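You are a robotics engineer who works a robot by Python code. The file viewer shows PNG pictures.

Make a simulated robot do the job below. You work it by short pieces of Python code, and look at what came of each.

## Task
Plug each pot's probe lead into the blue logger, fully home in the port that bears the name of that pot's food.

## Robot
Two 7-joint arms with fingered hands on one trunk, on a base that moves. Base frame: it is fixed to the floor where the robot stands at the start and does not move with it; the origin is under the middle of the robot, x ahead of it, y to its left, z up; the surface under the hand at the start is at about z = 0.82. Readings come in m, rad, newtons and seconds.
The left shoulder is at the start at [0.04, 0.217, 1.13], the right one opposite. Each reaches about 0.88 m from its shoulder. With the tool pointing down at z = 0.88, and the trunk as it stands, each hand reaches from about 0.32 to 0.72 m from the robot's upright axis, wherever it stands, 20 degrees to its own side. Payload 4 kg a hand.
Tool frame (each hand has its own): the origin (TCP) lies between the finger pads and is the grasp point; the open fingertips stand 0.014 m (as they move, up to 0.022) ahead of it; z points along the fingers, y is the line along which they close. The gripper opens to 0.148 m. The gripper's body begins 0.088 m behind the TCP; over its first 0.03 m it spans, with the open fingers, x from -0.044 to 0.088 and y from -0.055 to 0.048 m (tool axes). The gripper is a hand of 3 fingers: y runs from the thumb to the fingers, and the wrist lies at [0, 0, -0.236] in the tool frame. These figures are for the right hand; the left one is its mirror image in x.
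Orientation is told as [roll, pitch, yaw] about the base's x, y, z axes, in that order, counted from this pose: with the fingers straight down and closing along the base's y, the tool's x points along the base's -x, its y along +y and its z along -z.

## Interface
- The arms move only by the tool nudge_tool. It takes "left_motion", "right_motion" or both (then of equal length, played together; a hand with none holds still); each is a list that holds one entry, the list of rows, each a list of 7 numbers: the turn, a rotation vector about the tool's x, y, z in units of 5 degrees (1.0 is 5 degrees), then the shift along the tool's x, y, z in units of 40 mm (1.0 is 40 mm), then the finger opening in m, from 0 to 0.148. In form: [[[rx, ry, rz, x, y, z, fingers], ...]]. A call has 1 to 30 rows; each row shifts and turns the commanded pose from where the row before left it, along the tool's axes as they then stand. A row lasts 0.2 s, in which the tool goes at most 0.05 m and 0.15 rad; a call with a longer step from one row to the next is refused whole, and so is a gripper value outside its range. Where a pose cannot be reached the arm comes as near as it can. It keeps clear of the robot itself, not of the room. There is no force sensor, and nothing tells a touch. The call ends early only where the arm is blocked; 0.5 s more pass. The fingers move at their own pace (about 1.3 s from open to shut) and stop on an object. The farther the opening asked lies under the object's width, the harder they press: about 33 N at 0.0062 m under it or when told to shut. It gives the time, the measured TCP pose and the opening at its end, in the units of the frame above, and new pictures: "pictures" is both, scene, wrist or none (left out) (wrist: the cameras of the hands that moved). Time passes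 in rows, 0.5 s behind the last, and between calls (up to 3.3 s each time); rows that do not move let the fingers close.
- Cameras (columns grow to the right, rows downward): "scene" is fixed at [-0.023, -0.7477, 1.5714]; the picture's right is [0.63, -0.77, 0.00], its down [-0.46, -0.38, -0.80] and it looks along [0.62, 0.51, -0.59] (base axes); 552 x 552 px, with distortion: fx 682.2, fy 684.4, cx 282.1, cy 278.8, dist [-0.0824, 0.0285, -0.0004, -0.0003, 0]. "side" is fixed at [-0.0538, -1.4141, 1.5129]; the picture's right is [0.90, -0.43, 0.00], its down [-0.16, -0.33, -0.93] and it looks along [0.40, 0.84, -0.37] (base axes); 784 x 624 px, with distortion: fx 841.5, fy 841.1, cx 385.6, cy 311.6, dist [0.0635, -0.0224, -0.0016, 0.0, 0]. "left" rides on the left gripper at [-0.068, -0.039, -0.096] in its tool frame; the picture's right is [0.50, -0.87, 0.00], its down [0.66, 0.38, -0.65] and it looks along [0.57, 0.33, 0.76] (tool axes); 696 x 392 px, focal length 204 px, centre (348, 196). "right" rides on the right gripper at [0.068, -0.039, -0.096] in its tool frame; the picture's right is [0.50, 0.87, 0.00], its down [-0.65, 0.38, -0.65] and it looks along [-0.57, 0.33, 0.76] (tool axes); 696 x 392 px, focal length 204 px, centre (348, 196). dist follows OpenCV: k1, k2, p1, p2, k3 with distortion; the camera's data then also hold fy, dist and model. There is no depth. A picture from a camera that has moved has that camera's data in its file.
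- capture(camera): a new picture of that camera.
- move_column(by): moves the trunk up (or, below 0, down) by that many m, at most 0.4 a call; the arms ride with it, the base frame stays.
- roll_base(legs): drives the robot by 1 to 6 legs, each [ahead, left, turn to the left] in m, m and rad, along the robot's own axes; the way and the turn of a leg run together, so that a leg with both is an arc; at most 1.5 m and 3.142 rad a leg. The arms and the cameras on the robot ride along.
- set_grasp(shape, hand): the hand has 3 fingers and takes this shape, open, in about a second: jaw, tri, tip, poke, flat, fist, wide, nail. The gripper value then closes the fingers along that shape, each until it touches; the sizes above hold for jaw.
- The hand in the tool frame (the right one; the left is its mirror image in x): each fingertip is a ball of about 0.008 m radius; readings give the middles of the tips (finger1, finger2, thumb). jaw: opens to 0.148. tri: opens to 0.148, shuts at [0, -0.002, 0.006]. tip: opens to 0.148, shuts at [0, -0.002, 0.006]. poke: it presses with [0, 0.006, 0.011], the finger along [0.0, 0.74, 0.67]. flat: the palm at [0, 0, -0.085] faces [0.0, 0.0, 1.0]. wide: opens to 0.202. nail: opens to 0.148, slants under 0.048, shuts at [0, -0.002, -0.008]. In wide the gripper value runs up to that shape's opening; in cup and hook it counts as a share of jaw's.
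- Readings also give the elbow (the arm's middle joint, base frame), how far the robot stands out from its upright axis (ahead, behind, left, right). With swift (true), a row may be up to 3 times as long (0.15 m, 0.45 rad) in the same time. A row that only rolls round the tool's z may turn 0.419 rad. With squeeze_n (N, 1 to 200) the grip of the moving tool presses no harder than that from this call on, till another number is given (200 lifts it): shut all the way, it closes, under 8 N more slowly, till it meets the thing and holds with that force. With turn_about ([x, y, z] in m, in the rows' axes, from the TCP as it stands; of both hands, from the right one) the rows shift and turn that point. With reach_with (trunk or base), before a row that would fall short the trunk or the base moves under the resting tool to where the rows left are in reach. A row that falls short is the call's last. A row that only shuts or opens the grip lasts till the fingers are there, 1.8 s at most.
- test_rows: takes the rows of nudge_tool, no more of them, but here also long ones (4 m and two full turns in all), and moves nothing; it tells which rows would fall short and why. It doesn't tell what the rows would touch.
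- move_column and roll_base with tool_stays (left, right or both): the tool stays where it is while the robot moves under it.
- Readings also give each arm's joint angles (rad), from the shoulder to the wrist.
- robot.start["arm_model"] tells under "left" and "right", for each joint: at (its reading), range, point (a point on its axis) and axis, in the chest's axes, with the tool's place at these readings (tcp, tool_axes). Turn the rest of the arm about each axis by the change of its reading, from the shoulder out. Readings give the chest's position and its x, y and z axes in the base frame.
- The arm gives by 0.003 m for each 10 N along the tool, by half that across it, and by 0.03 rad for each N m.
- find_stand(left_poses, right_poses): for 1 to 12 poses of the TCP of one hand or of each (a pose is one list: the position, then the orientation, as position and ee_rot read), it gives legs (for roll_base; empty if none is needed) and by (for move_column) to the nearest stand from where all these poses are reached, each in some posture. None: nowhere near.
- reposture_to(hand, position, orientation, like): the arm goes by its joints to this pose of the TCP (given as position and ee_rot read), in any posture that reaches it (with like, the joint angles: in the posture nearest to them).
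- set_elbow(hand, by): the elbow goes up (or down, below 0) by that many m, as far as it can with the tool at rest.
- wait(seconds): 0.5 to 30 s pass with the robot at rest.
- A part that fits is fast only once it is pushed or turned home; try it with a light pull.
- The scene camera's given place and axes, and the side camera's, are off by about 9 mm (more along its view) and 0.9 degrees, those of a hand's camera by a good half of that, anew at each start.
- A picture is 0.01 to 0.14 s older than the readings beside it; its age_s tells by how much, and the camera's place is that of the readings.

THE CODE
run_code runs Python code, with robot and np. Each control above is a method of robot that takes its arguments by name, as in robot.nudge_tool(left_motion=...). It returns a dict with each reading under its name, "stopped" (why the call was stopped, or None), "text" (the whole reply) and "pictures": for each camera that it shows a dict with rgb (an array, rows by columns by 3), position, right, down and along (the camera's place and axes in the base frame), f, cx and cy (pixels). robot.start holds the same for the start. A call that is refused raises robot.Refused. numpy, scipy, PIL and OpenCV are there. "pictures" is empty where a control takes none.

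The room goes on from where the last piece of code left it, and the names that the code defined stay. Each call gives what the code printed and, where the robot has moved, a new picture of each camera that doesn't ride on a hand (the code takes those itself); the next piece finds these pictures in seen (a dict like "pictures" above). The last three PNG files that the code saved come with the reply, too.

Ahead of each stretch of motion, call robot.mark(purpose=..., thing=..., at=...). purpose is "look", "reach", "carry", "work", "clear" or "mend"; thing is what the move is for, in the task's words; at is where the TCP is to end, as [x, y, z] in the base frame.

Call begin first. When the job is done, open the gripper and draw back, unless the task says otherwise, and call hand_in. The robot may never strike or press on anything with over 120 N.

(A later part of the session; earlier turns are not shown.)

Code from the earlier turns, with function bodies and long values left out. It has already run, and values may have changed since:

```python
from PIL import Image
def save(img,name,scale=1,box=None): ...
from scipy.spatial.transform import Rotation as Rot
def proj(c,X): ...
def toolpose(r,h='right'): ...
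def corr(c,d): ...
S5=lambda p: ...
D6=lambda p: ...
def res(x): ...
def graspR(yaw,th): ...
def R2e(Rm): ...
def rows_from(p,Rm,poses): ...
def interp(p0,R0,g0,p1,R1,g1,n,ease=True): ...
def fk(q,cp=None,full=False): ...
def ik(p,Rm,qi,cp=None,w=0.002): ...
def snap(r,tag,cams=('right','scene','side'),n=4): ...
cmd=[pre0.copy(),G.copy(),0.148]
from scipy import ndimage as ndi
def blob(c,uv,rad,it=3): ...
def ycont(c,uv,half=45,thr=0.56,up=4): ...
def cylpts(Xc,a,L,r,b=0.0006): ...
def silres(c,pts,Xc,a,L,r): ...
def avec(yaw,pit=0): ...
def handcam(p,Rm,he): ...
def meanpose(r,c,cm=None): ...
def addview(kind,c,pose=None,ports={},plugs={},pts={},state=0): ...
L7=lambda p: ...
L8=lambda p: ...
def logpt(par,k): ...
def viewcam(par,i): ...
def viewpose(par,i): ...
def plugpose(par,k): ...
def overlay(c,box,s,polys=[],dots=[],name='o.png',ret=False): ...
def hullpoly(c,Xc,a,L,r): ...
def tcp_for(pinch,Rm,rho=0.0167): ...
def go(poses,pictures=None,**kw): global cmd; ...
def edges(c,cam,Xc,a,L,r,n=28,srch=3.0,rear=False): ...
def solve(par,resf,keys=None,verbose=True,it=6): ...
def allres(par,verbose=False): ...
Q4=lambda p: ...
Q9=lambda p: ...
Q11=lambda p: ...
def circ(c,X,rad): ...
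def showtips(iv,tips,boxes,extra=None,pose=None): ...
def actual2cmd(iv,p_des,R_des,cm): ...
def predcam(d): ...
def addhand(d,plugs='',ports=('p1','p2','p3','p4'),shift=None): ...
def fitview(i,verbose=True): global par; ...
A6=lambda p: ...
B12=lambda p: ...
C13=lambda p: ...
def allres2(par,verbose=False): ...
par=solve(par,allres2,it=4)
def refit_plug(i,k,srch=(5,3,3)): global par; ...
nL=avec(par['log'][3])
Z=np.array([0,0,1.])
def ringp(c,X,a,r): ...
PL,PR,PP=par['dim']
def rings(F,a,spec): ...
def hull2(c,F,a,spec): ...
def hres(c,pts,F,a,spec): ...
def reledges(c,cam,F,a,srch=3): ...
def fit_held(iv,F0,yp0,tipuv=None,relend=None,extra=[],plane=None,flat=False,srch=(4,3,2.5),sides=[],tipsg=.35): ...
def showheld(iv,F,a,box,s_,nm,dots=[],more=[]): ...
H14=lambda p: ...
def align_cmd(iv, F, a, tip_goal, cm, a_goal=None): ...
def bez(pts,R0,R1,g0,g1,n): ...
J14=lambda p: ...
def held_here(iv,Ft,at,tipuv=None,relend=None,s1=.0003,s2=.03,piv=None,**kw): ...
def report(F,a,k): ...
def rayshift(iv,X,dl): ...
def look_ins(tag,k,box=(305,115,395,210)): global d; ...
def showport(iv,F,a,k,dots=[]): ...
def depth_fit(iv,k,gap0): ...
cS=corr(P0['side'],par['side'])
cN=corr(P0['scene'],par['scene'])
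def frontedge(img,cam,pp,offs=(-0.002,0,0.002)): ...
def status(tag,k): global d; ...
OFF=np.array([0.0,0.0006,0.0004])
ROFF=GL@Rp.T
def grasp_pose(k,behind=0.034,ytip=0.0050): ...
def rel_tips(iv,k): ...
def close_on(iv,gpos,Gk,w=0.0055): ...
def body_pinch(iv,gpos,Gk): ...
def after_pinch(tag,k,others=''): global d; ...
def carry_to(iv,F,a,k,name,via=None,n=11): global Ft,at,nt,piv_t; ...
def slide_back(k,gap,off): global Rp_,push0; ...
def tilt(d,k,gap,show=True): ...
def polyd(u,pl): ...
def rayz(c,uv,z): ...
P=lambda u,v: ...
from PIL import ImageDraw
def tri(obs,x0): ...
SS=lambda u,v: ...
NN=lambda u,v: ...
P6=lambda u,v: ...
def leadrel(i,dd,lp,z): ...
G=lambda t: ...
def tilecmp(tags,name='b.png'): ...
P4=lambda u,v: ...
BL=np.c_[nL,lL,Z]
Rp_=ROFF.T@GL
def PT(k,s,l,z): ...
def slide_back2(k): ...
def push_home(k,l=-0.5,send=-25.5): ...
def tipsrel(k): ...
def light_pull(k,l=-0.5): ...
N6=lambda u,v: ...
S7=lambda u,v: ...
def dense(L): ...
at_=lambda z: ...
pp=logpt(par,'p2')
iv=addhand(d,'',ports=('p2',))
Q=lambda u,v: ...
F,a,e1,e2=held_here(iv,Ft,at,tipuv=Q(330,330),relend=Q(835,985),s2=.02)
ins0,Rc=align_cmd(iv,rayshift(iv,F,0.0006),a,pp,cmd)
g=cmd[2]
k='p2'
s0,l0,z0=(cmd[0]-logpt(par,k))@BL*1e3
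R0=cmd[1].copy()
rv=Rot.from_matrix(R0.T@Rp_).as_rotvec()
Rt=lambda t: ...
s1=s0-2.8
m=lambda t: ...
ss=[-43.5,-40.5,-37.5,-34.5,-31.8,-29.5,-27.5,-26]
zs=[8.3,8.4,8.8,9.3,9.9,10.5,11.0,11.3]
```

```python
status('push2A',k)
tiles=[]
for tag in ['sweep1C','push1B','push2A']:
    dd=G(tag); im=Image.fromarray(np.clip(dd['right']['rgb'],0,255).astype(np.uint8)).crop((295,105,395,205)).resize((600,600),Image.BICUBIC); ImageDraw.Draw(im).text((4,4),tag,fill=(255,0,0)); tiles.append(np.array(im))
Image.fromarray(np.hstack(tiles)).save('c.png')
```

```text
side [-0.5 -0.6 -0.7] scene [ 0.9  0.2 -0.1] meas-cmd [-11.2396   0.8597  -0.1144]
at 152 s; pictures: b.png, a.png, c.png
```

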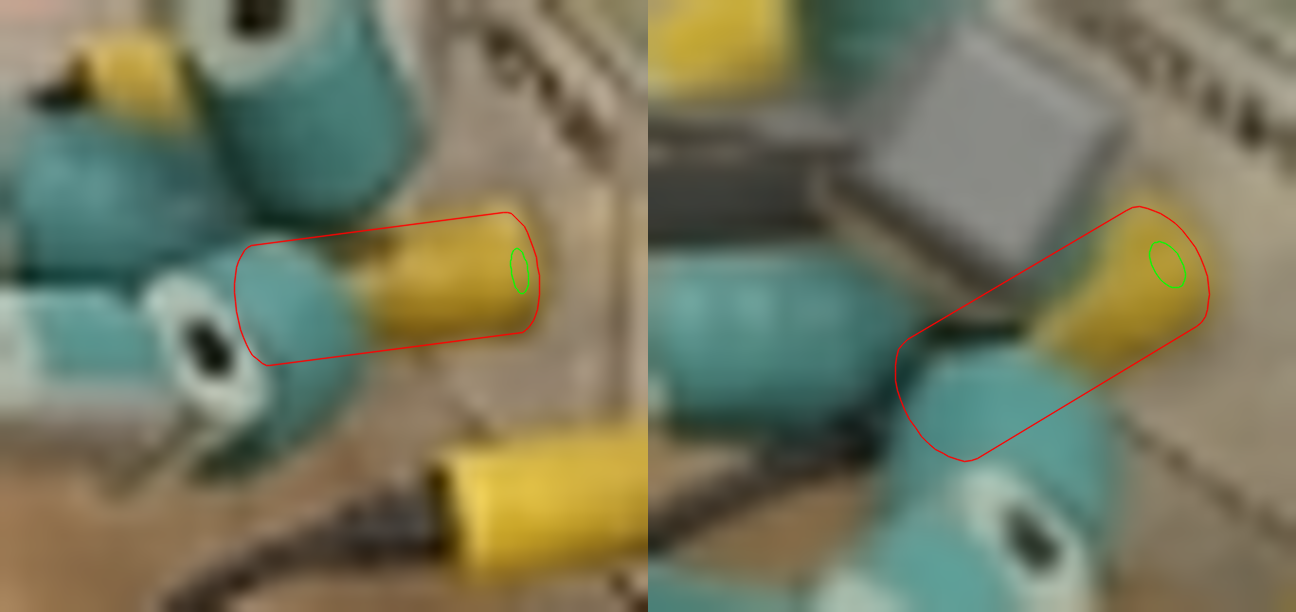

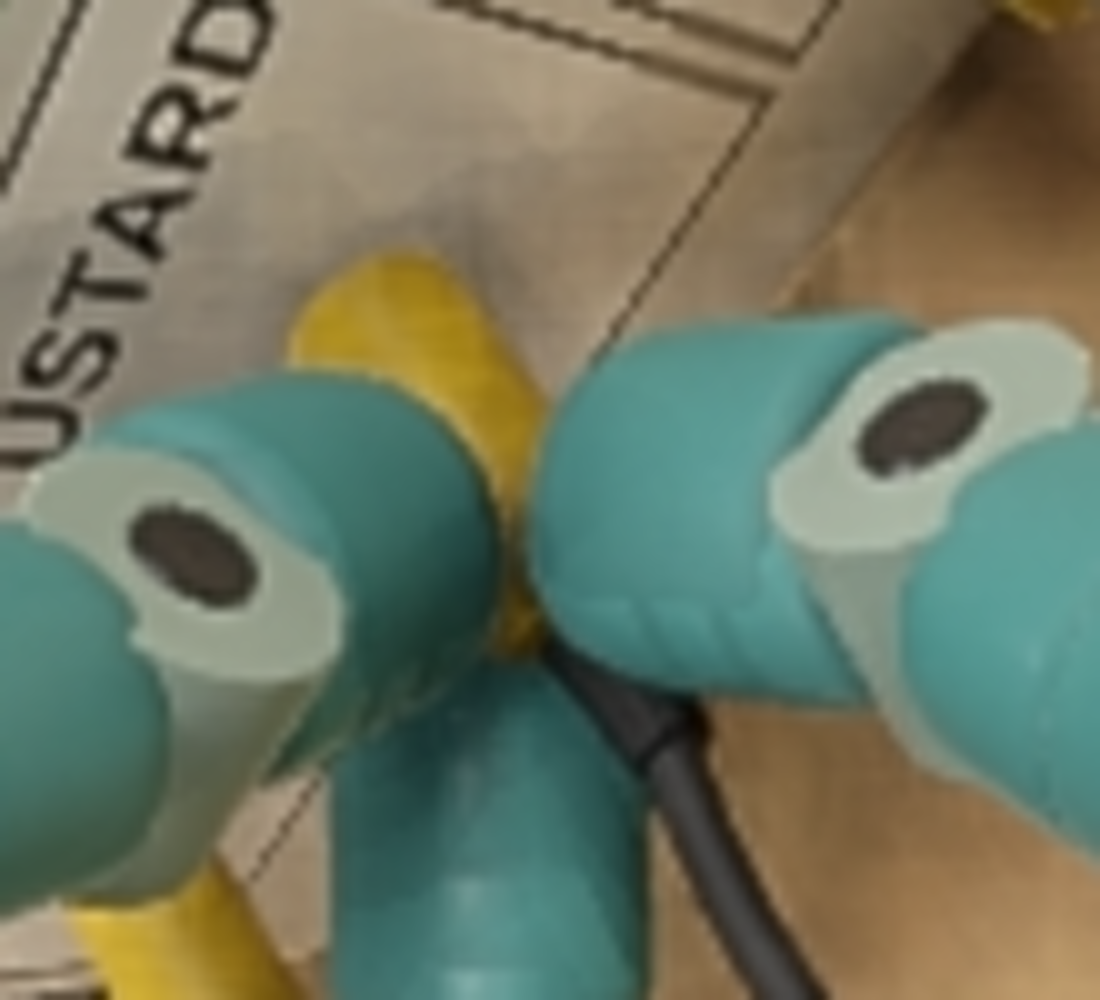

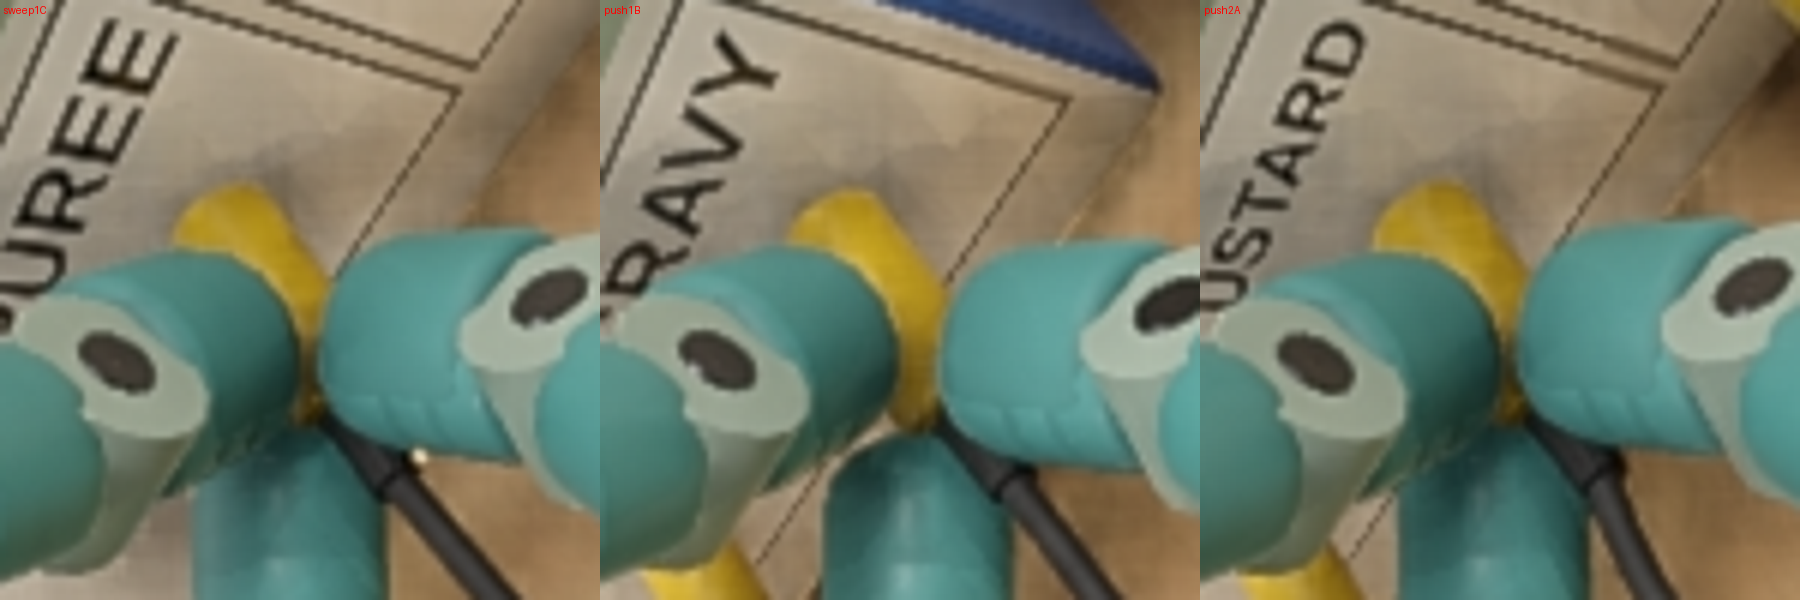

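```python
r=go([(PT(k,s,-0.7,z),Rp_,0.0048) for s,z in [(-30,10.8),(-33.5,10.0),(-36.3,9.4),(-38.5,9.1)]])
status('pullA',k); tipsrel(k)
```

```text
t 153.2 stopped None cmd [ 0.6487 -0.2661  0.8683] meas-cmd mm [ 1.6 -1.   0. ] rot [ 0.0016 -0.0028 -0.0015] w 0.0047
  tips [[0.0084, 0.0023, 0.0043], [-0.0085, 0.003, 0.0052], [0.0003, -0.0102, 0.0057]] q [1.227, 0.819, -1.497, 1.887, 0.754, -1.473, -1.258] chest z 1.1289
side [-0.2 -0.4 -0.6] scene [ 0.6  0.1 -0.3] meas-cmd [ 0.4937 -0.3087  0.4628]
tips [[-35.8, -9.4, 5.2], [-35.4, 7.5, 4.1], [-27.5, -1.3, 14.7]]
at 153 s; pictures: scene, side, b.png, a.png
```

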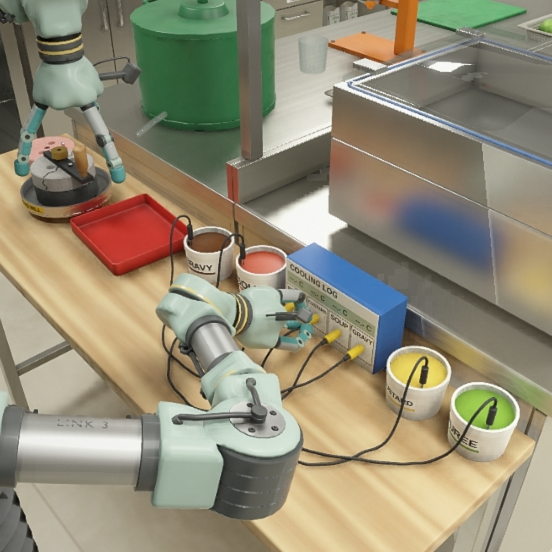

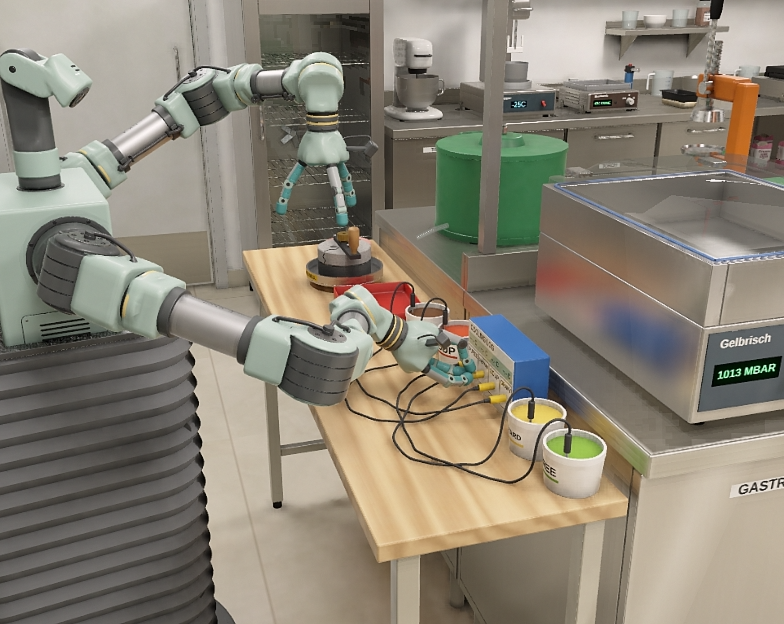

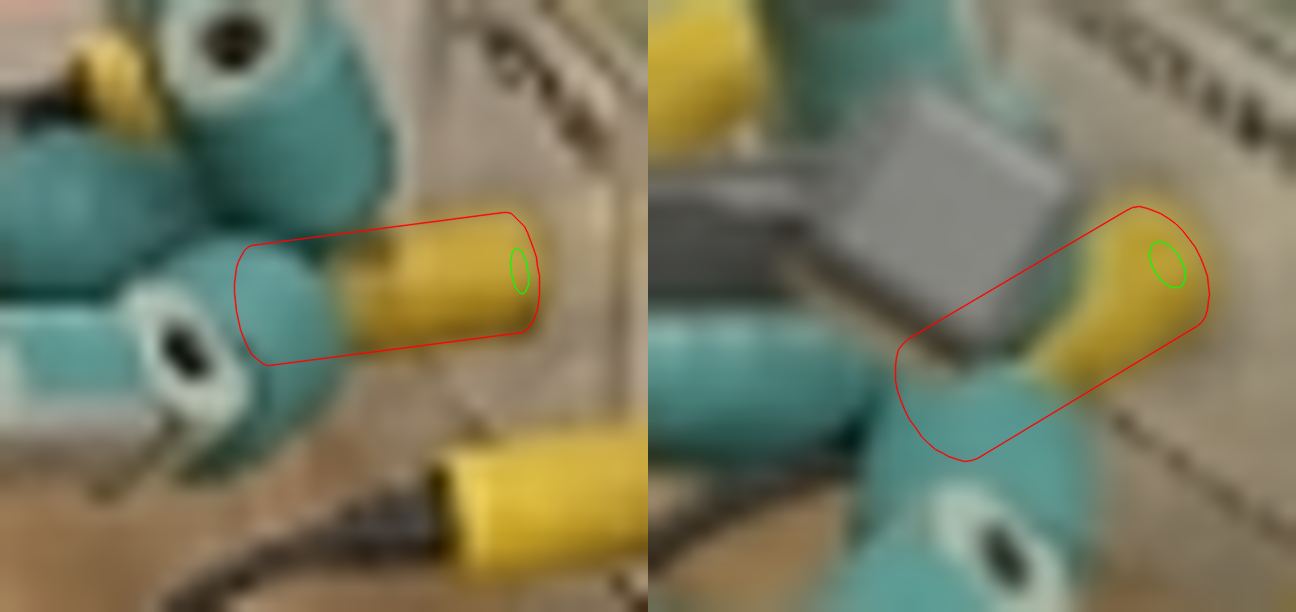

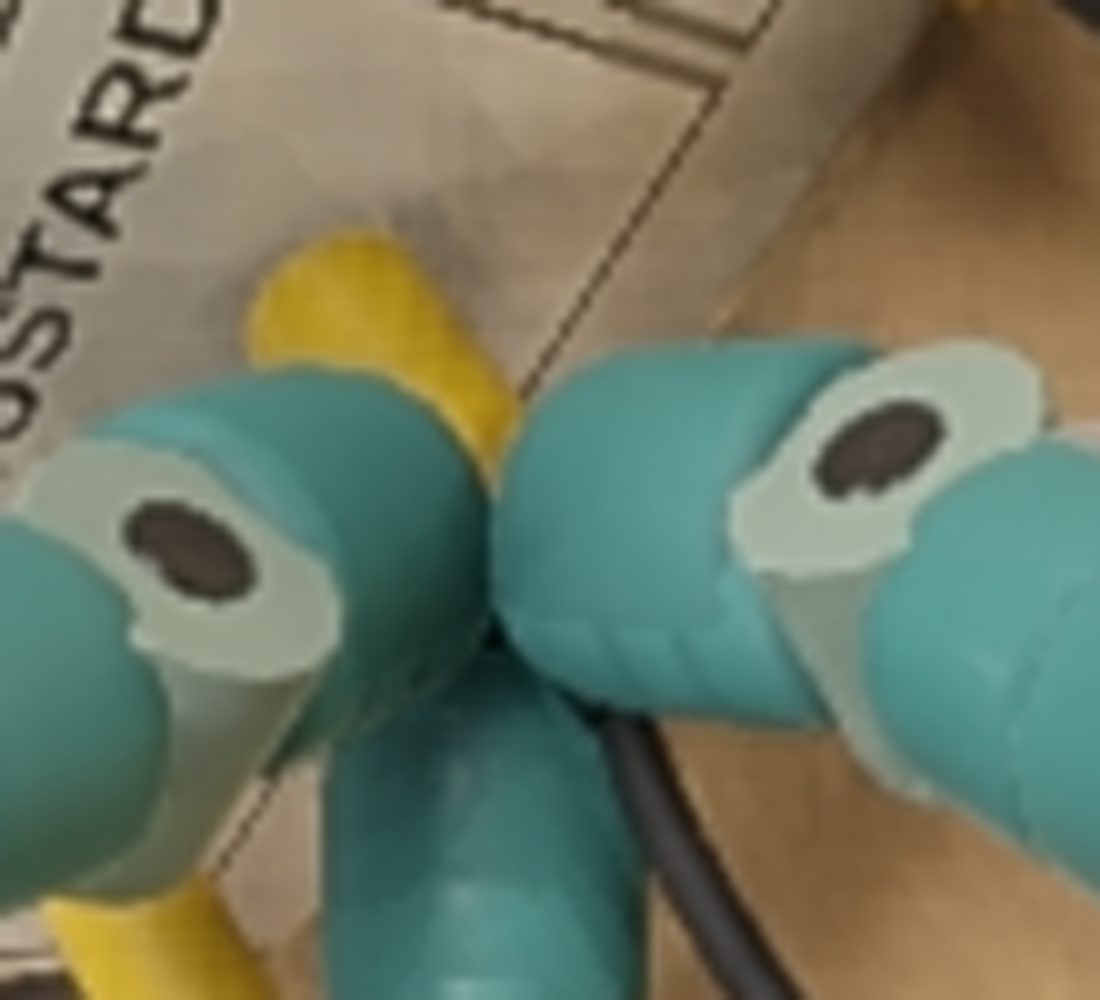

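```python
c0=cmd[0].copy(); c1=c0-nL*0.003+Z*0.002; c2=c0-nL*0.010+Z*0.016; c3=c0-nL*0.050+Z*0.045
robot.mark(purpose='clear',thing='custard probe lead plug',at=c3.tolist())
r=go([(c1,cmd[1],0.02),(c2,cmd[1],0.028),(c0-nL*0.024+Z*0.030,cmd[1],0.04),(c0-nL*0.040+Z*0.040,cmd[1],0.055),(c3,cmd[1],0.07)])
d=snap(r,'out1',n=8); d['cmd']=(cmd[0].copy(),cmd[1].copy())
for q in ('p1','p2','p3','p4'): print(q,frontedge(d['side']['rgb'],cS,logpt(par,q)),frontedge(d['scene']['rgb'],cN,logpt(par,q)))
save(d['right'],'a.png',2,(0,0,696,392)); save(d['side'],'b.png',12,(435,345,525,420)); save(d['scene'],'c.png',10,(265,280,385,380))
```

```text
t 154.8 stopped None cmd [ 0.5994 -0.2581  0.9133] meas-cmd mm [-0.6 -0.3 -0.8] rot [ 0.0011  0.0003 -0.0015] w 0.0688
  tips [[0.0364, 0.0216, 0.0062], [-0.0372, 0.0215, 0.0058], [0.0005, -0.0431, 0.0067]] q [1.274, 0.88, -1.464, 2.129, 0.911, -1.717, -1.138] chest z 1.1289
p1 [-0.6 -0.5 -0.5] [-0.9 -0.9 -1. ]
p2 [-0.4 -0.4 -0.7] [-0.4 -0.5 -0.7]
p3 [-0.6 -0.8 -1.1] [-0.8 -0.8 -1. ]
p4 [-0.1 -0.  -0. ] [-0.6 -0.4 -0.4]
at 155 s; pictures: scene, side, a.png, b.png, c.png
```

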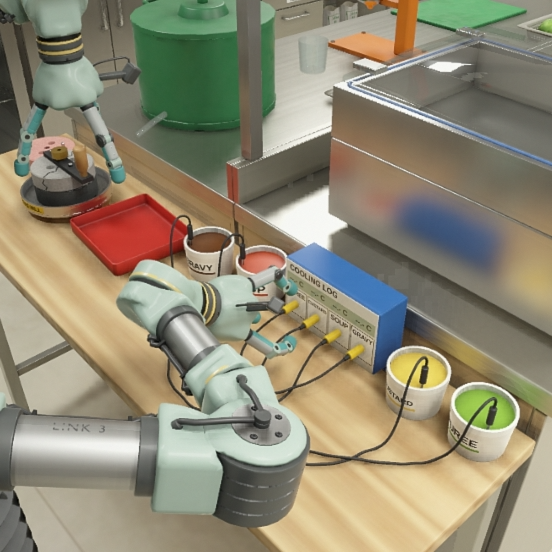

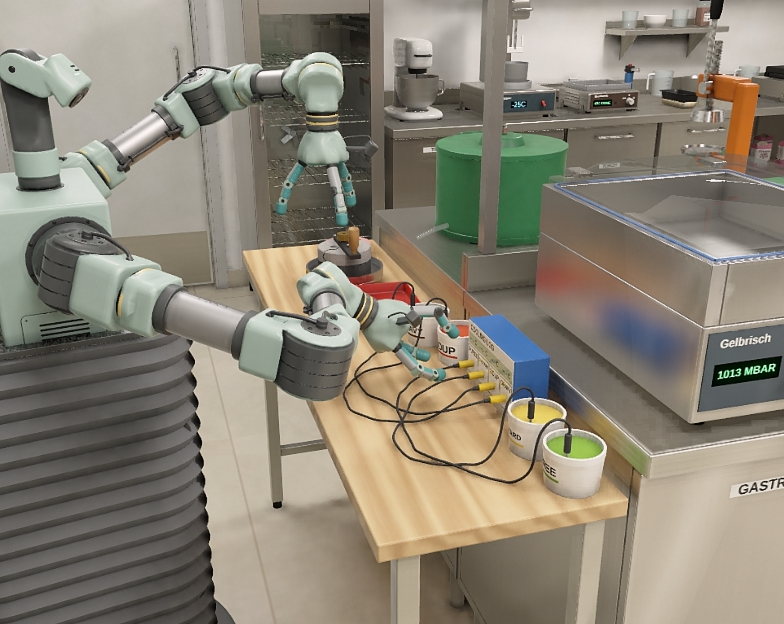

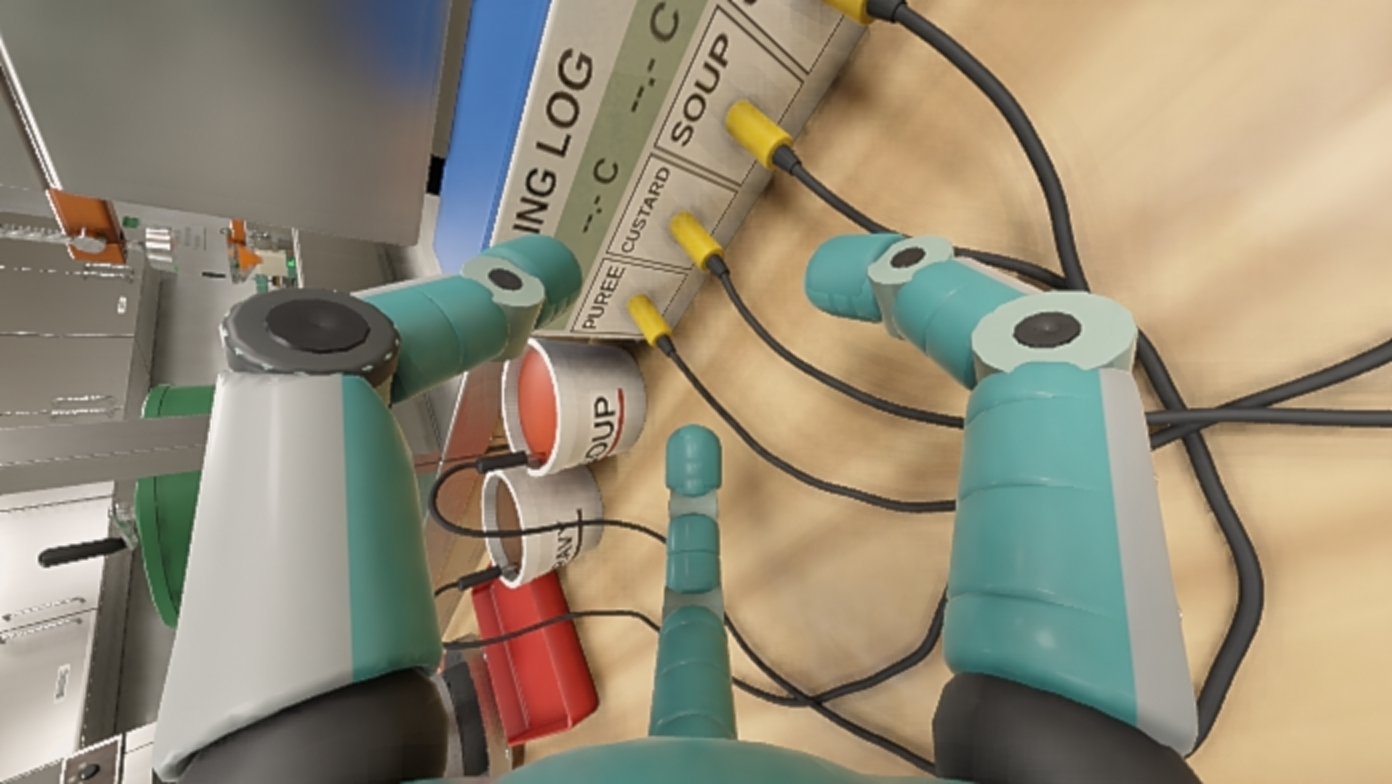

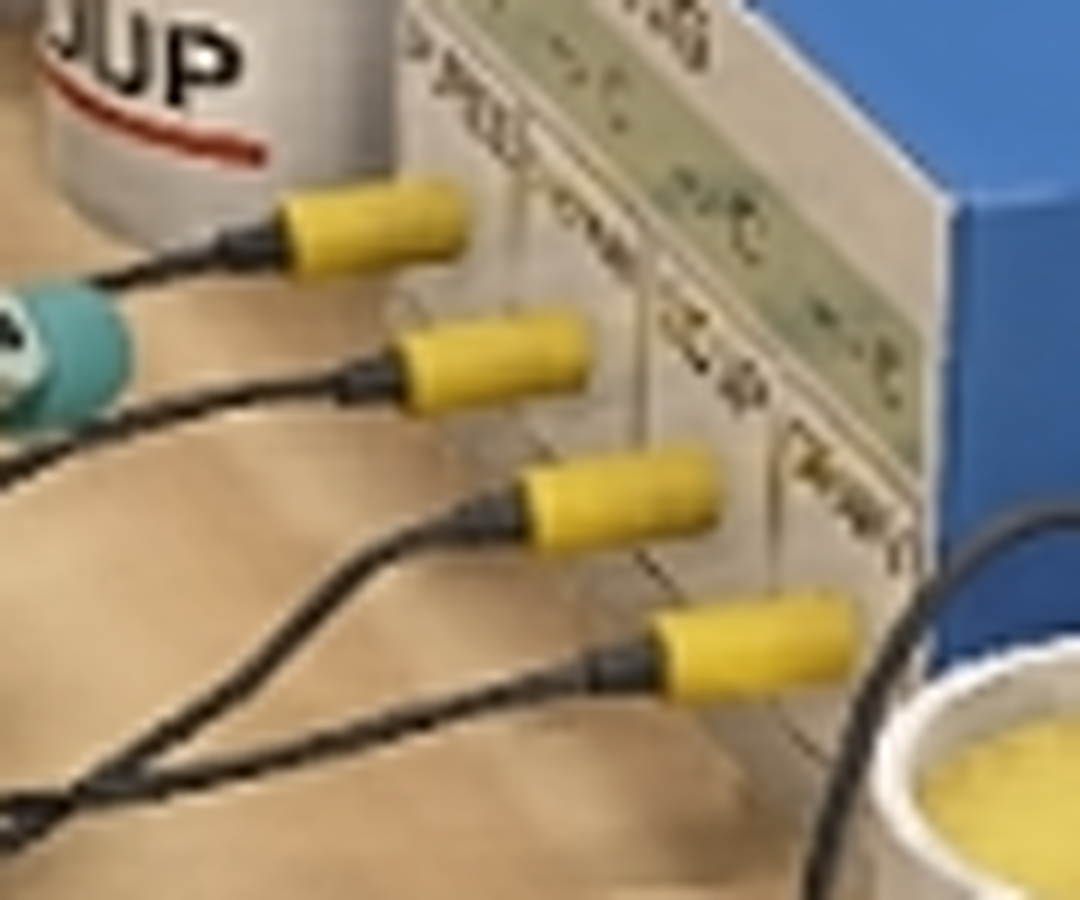

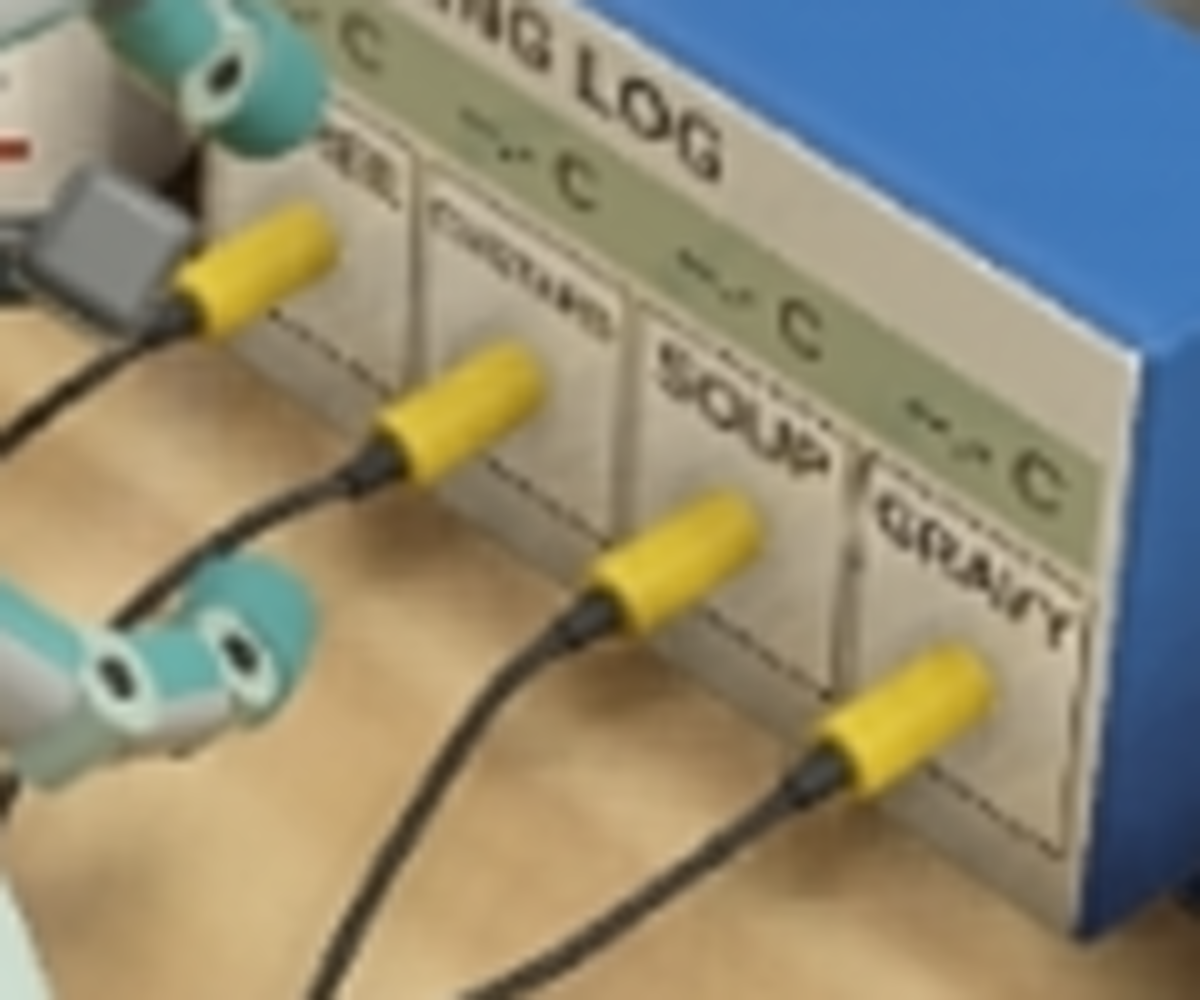

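```python
iv=addhand(d,'',ports=()); c=viewcam(par,iv)
def rearedge(img,cc,q):
    I=np.asarray(img,float); Y=(I[...,0]+I[...,1])/2-I[...,2]; pp=logpt(par,q); out=[]
    v=cc['position']-pp; v-=nL*(v@nL); v/=np.linalg.norm(v); w=np.cross(nL,v)
    for th in (-.3,0,.3):
        o=PR*(v*np.cos(th)+w*np.sin(th)); s=np.linspace(-0.036,-0.020,161); uv=proj(cc,pp+o+s[:,None]*nL)
        y=ndi.map_coordinates(Y,[uv[:,1],uv[:,0]],order=3); lo,hi=y[:40].min(),np.median(y[-30:]); j=np.where(y<(lo+hi)/2)[0].max(); out.append(s[j]*1e3)
    return np.round(np.mean(out),1)
for tag,i in (('out1',iv),('preinsA',120)):
    dd=G(tag); cc=viewcam(par,i)
    for q in ('p1','p2','p3','p4'):
        try: h=rearedge(dd['right']['rgb'],cc,q)
        except Exception: h=None
        try: print(tag,q,'side',rearedge(dd['side']['rgb'],cS,q),'scene',rearedge(dd['scene']['rgb'],cN,q),'hand',h)
        except Exception as e: print(tag,q,'hidden',h)
pol=[(hullpoly(c,logpt(par,q)-nL*PL/2,nL,PL,PR),(255,0,0)) for q in ('p1','p2','p3')]
Image.fromarray(overlay(d['right'],(295,35,415,190),8,pol,ret=True)).save('a.png')
for tag in ('preB','atB3','ins1B','pullB','preA','preinsA','out1'):
    dd=G(tag); print(tag,[ (q,frontedge(dd['side']['rgb'],cS,logpt(par,q)).mean().round(1)) for q in ('p1','p3')])
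```

```text
rms 0.0 6
v123 [0. 0. 0. 0. 0. 0.] +- [0.001 0.001 0.001 0.002 0.002 0.002]
out1 p1 side -29.1 scene -29.6 hand -29.3
out1 p2 side -28.9 scene -29.9 hand -29.7
out1 p3 side -29.2 scene -29.9 hand -30.0
out1 p4 side -28.6 scene -29.7 hand None
preinsA p1 side -20.0 scene -29.1 hand -29.0
preinsA p2 side -31.9 scene -24.4 hand -20.0
preinsA p3 side -29.1 scene -29.8 hand -30.1
preinsA p4 side -28.7 scene -29.6 hand None
preB [('p1', np.float64(-1.1)), ('p3', np.float64(-0.9))]
atB3 [('p1', np.float64(-0.1)), ('p3', np.float64(nan))]
ins1B [('p1', np.float64(-6.7)), ('p3', np.float64(-10.0))]
pullB [('p1', np.float64(nan)), ('p3', np.float64(nan))]
preA [('p1', np.float64(-0.8)), ('p3', np.float64(-1.0))]
preinsA [('p1', np.float64(nan)), ('p3', np.float64(-0.9))]
out1 [('p1', np.float64(-0.5)), ('p3', np.float64(-0.8))]
at 155 s; pictures: a.png
```

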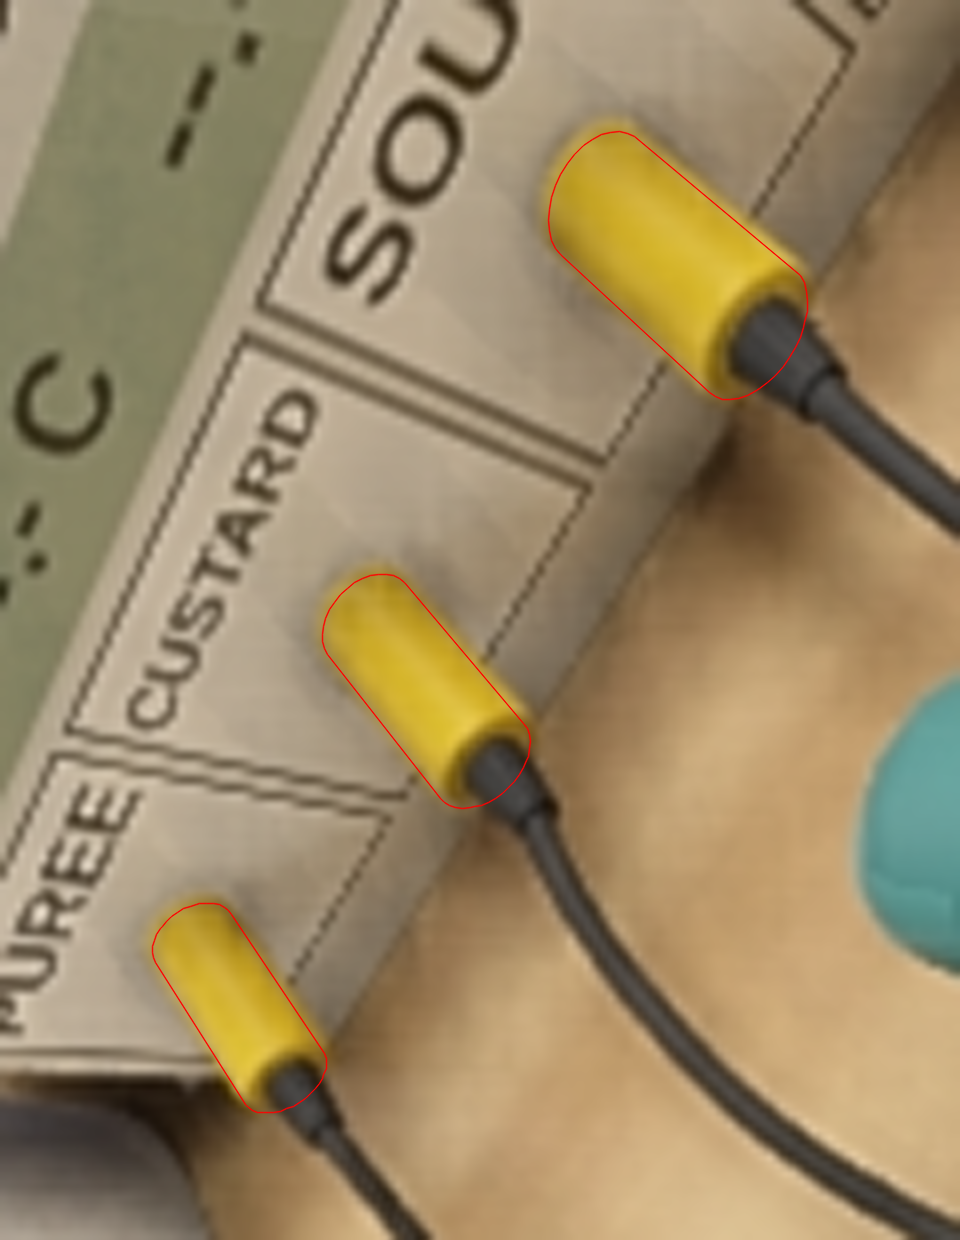

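```python
Rend=ROFF.T@graspR(-5,40); pend=np.array([0.53,-0.25,1.03])
ps=interp(cmd[0],cmd[1],cmd[2],pend,Rend,0.148,6)
tr=robot.test_rows(right_motion=[rows_from(cmd[0],cmd[1],ps)])['text']; print(tr)
if 'every row is in reach' in tr:
    robot.mark(purpose='clear',thing='probe leads',at=pend.tolist())
    r=go(ps)
d=snap(r,'end',n=6); d['cmd']=(cmd[0].copy(),cmd[1].copy())
for q in ('p1','p2','p3','p4'): print(q,frontedge(d['side']['rgb'],cS,logpt(par,q)),frontedge(d['scene']['rgb'],cN,logpt(par,q)))
save(d['side'],'a.png',5,(320,270,630,520)); save(d['right'],'b.png',2,(0,0,696,392))
s0=np.asarray(robot.start['pictures']['scene']['rgb']).astype(np.uint8); s1=np.clip(d['scene']['rgb'],0,255).astype(np.uint8)
Image.fromarray(np.hstack([s0[120:540],s1[120:540]])).resize((1932,735),Image.LANCZOS).save('c.png')
```

```text
every row is in reach
right fingertips at the last pose, as now bent (base frame): [[0.514, -0.286, 1.012], [0.52, -0.212, 1.012], [0.566, -0.253, 1.053]]
t 156.6 stopped None cmd [ 0.53 -0.25  1.03] meas-cmd mm [ 1.4 -0.1 -0.3] rot [ 0.0029 -0.0016 -0.0027] w 0.1468
  tips [[0.0711, 0.041, 0.0061], [-0.0714, 0.0405, 0.0052], [-0.0001, -0.0823, 0.0058]] q [1.674, 0.935, -1.389, 2.238, 1.726, -1.95, -1.162] chest z 1.1291
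p1 [-0.5 -0.4 -0.5] [-0.9 -0.9 -1.1]
p2 [-0.4 -0.4 -0.7] [-0.5 -0.5 -0.8]
p3 [-0.8 -0.9 -1.2] [-0.9 -0.8 -1. ]
p4 [-0.1  0.1  0.1] [-0.6 -0.4 -0.4]
at 157 s; pictures: scene, side, a.png, b.png, c.png
```

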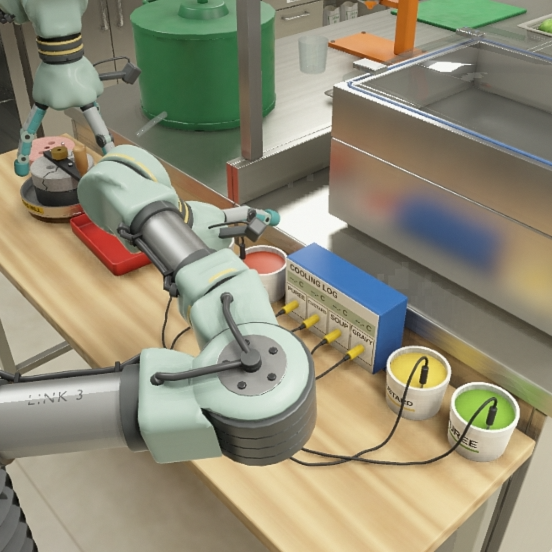

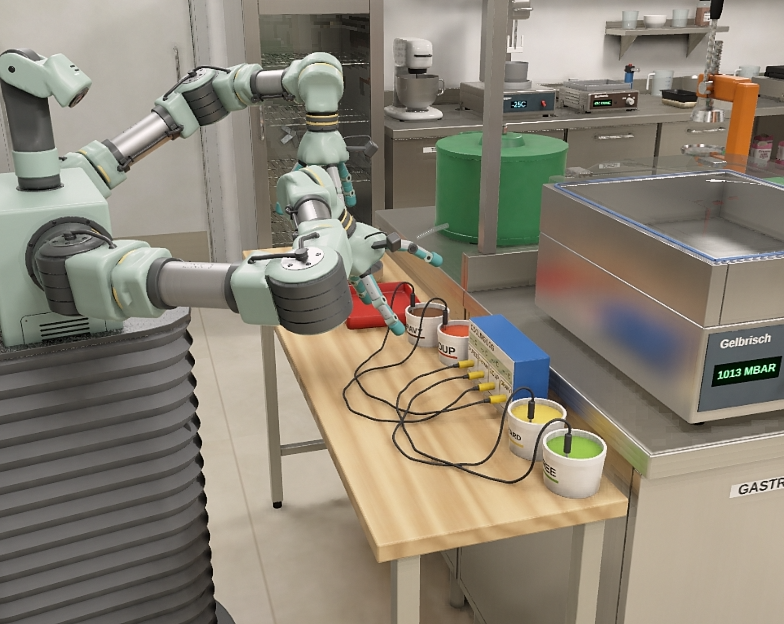

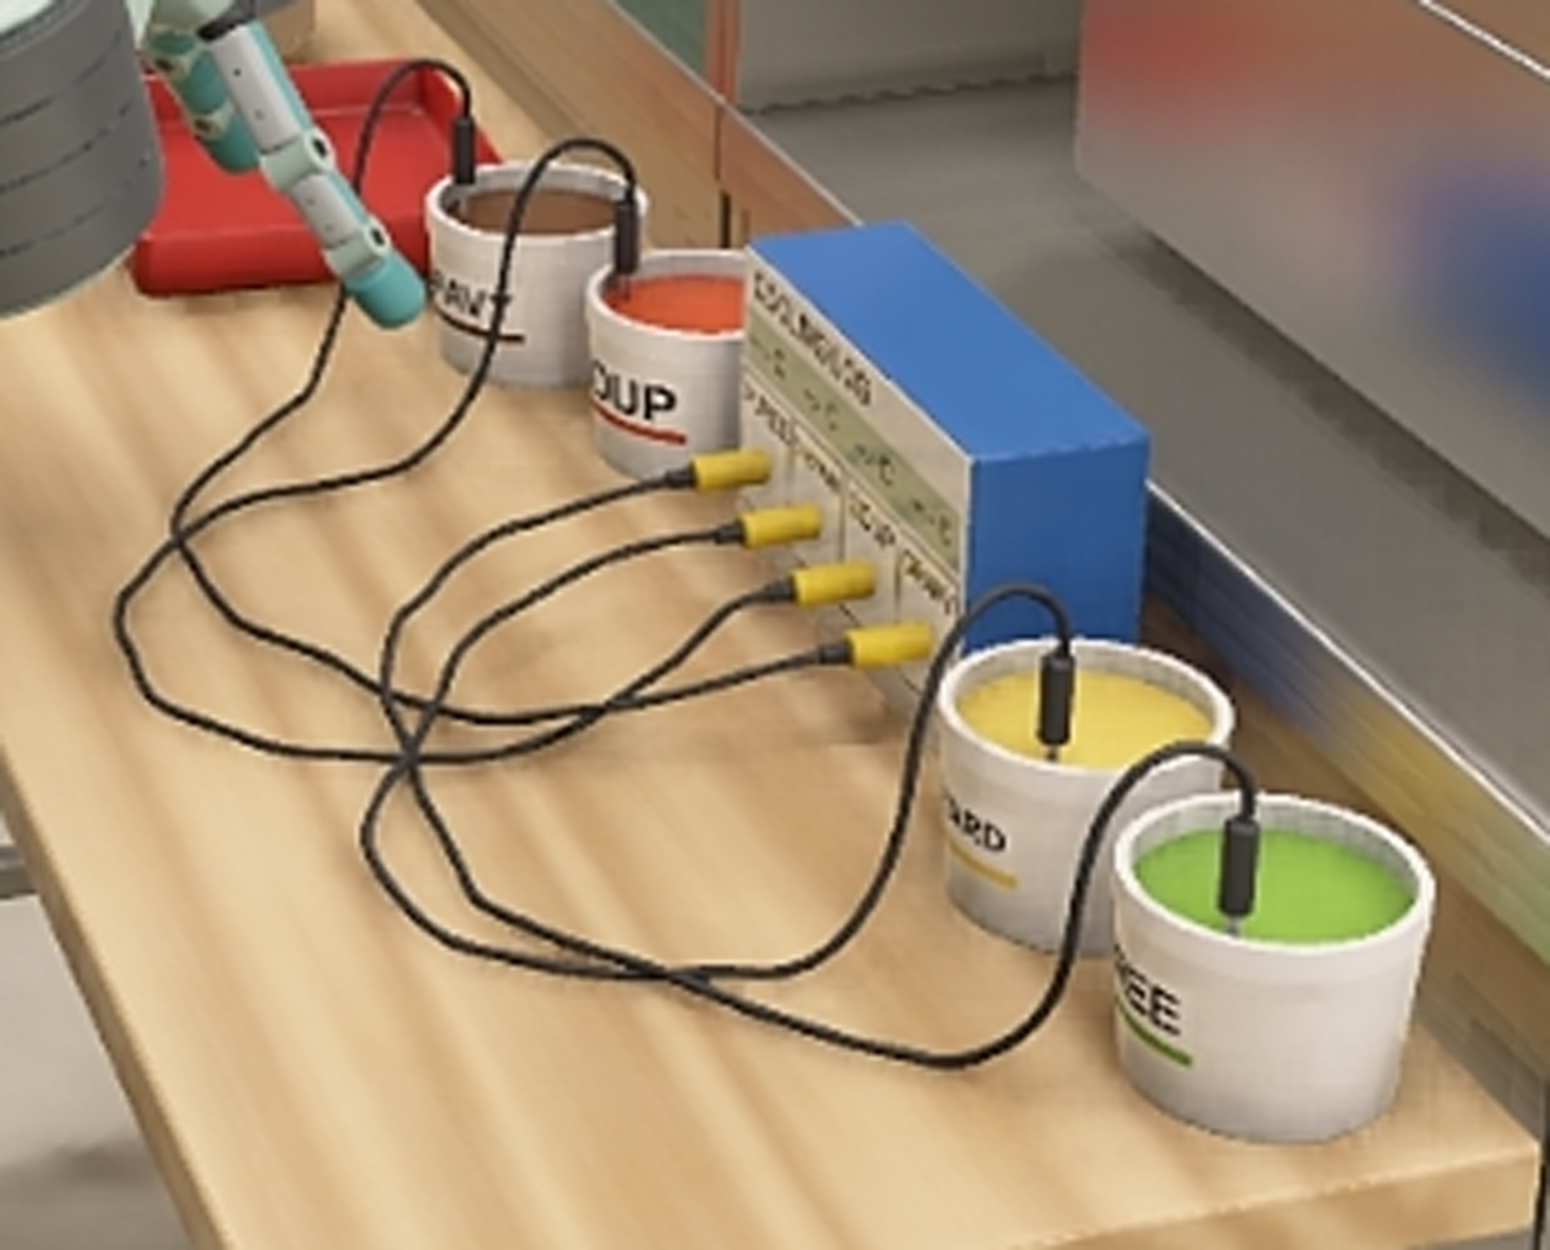

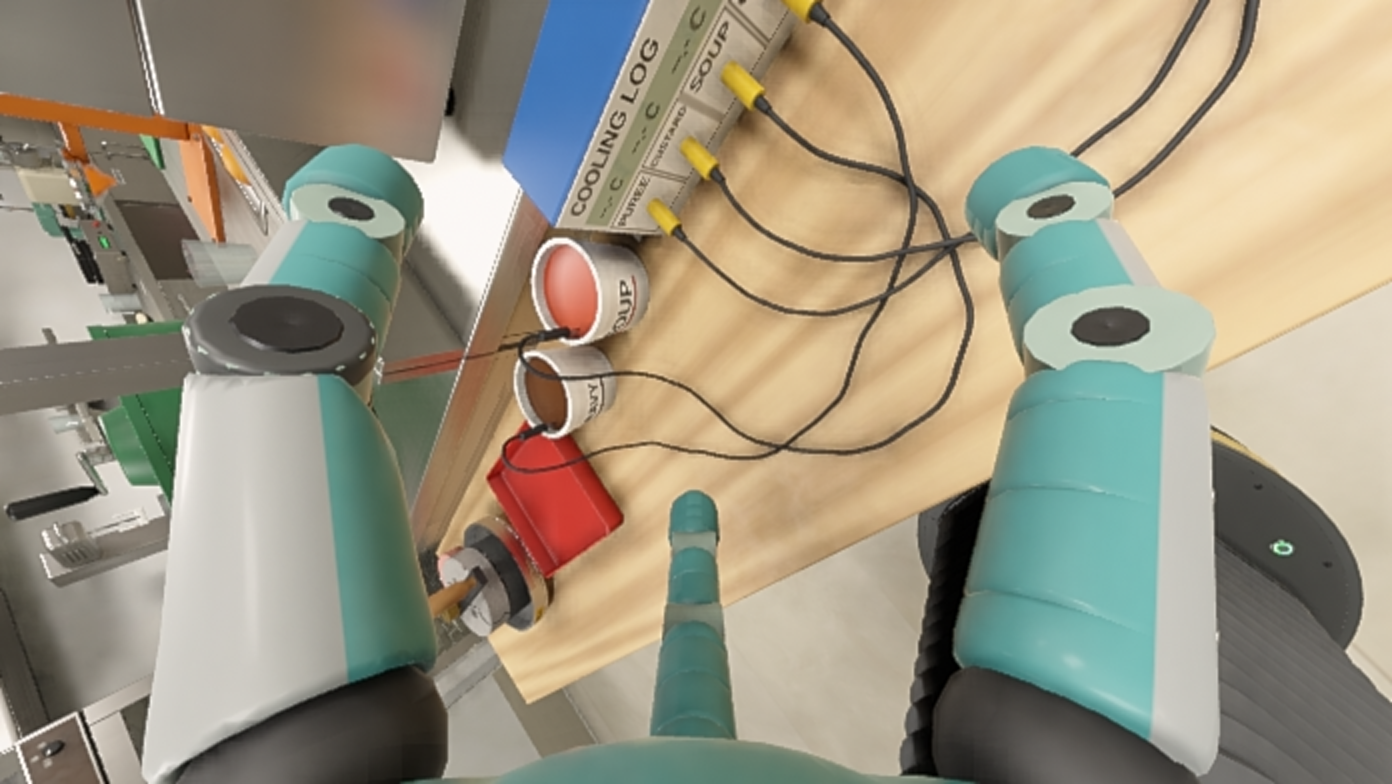

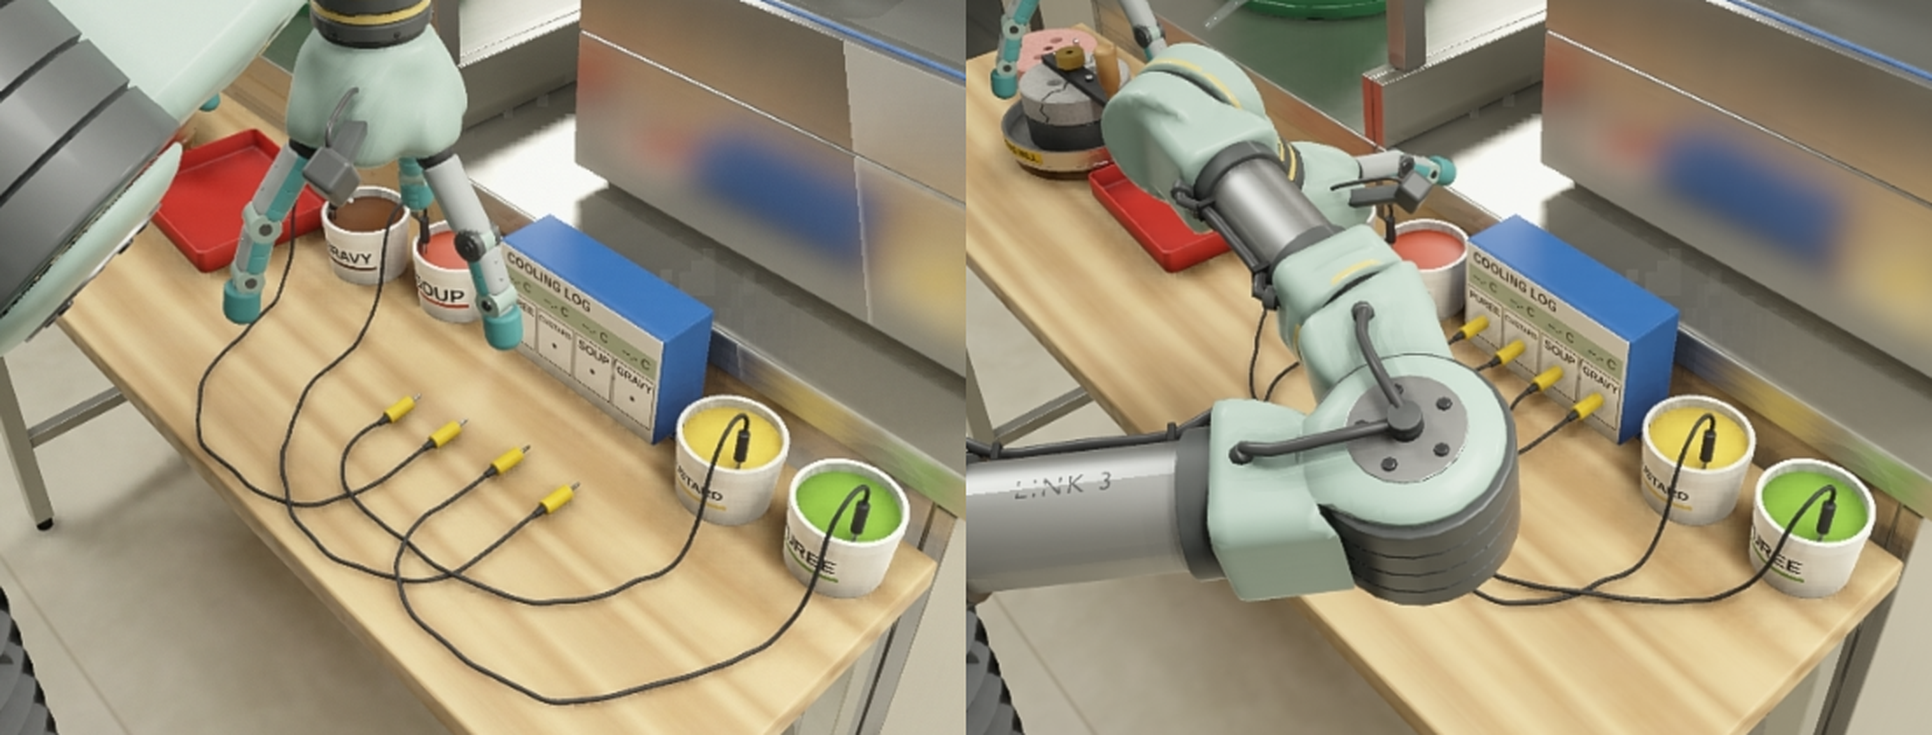

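Request:
hand_in()

```text
Handed in.
```

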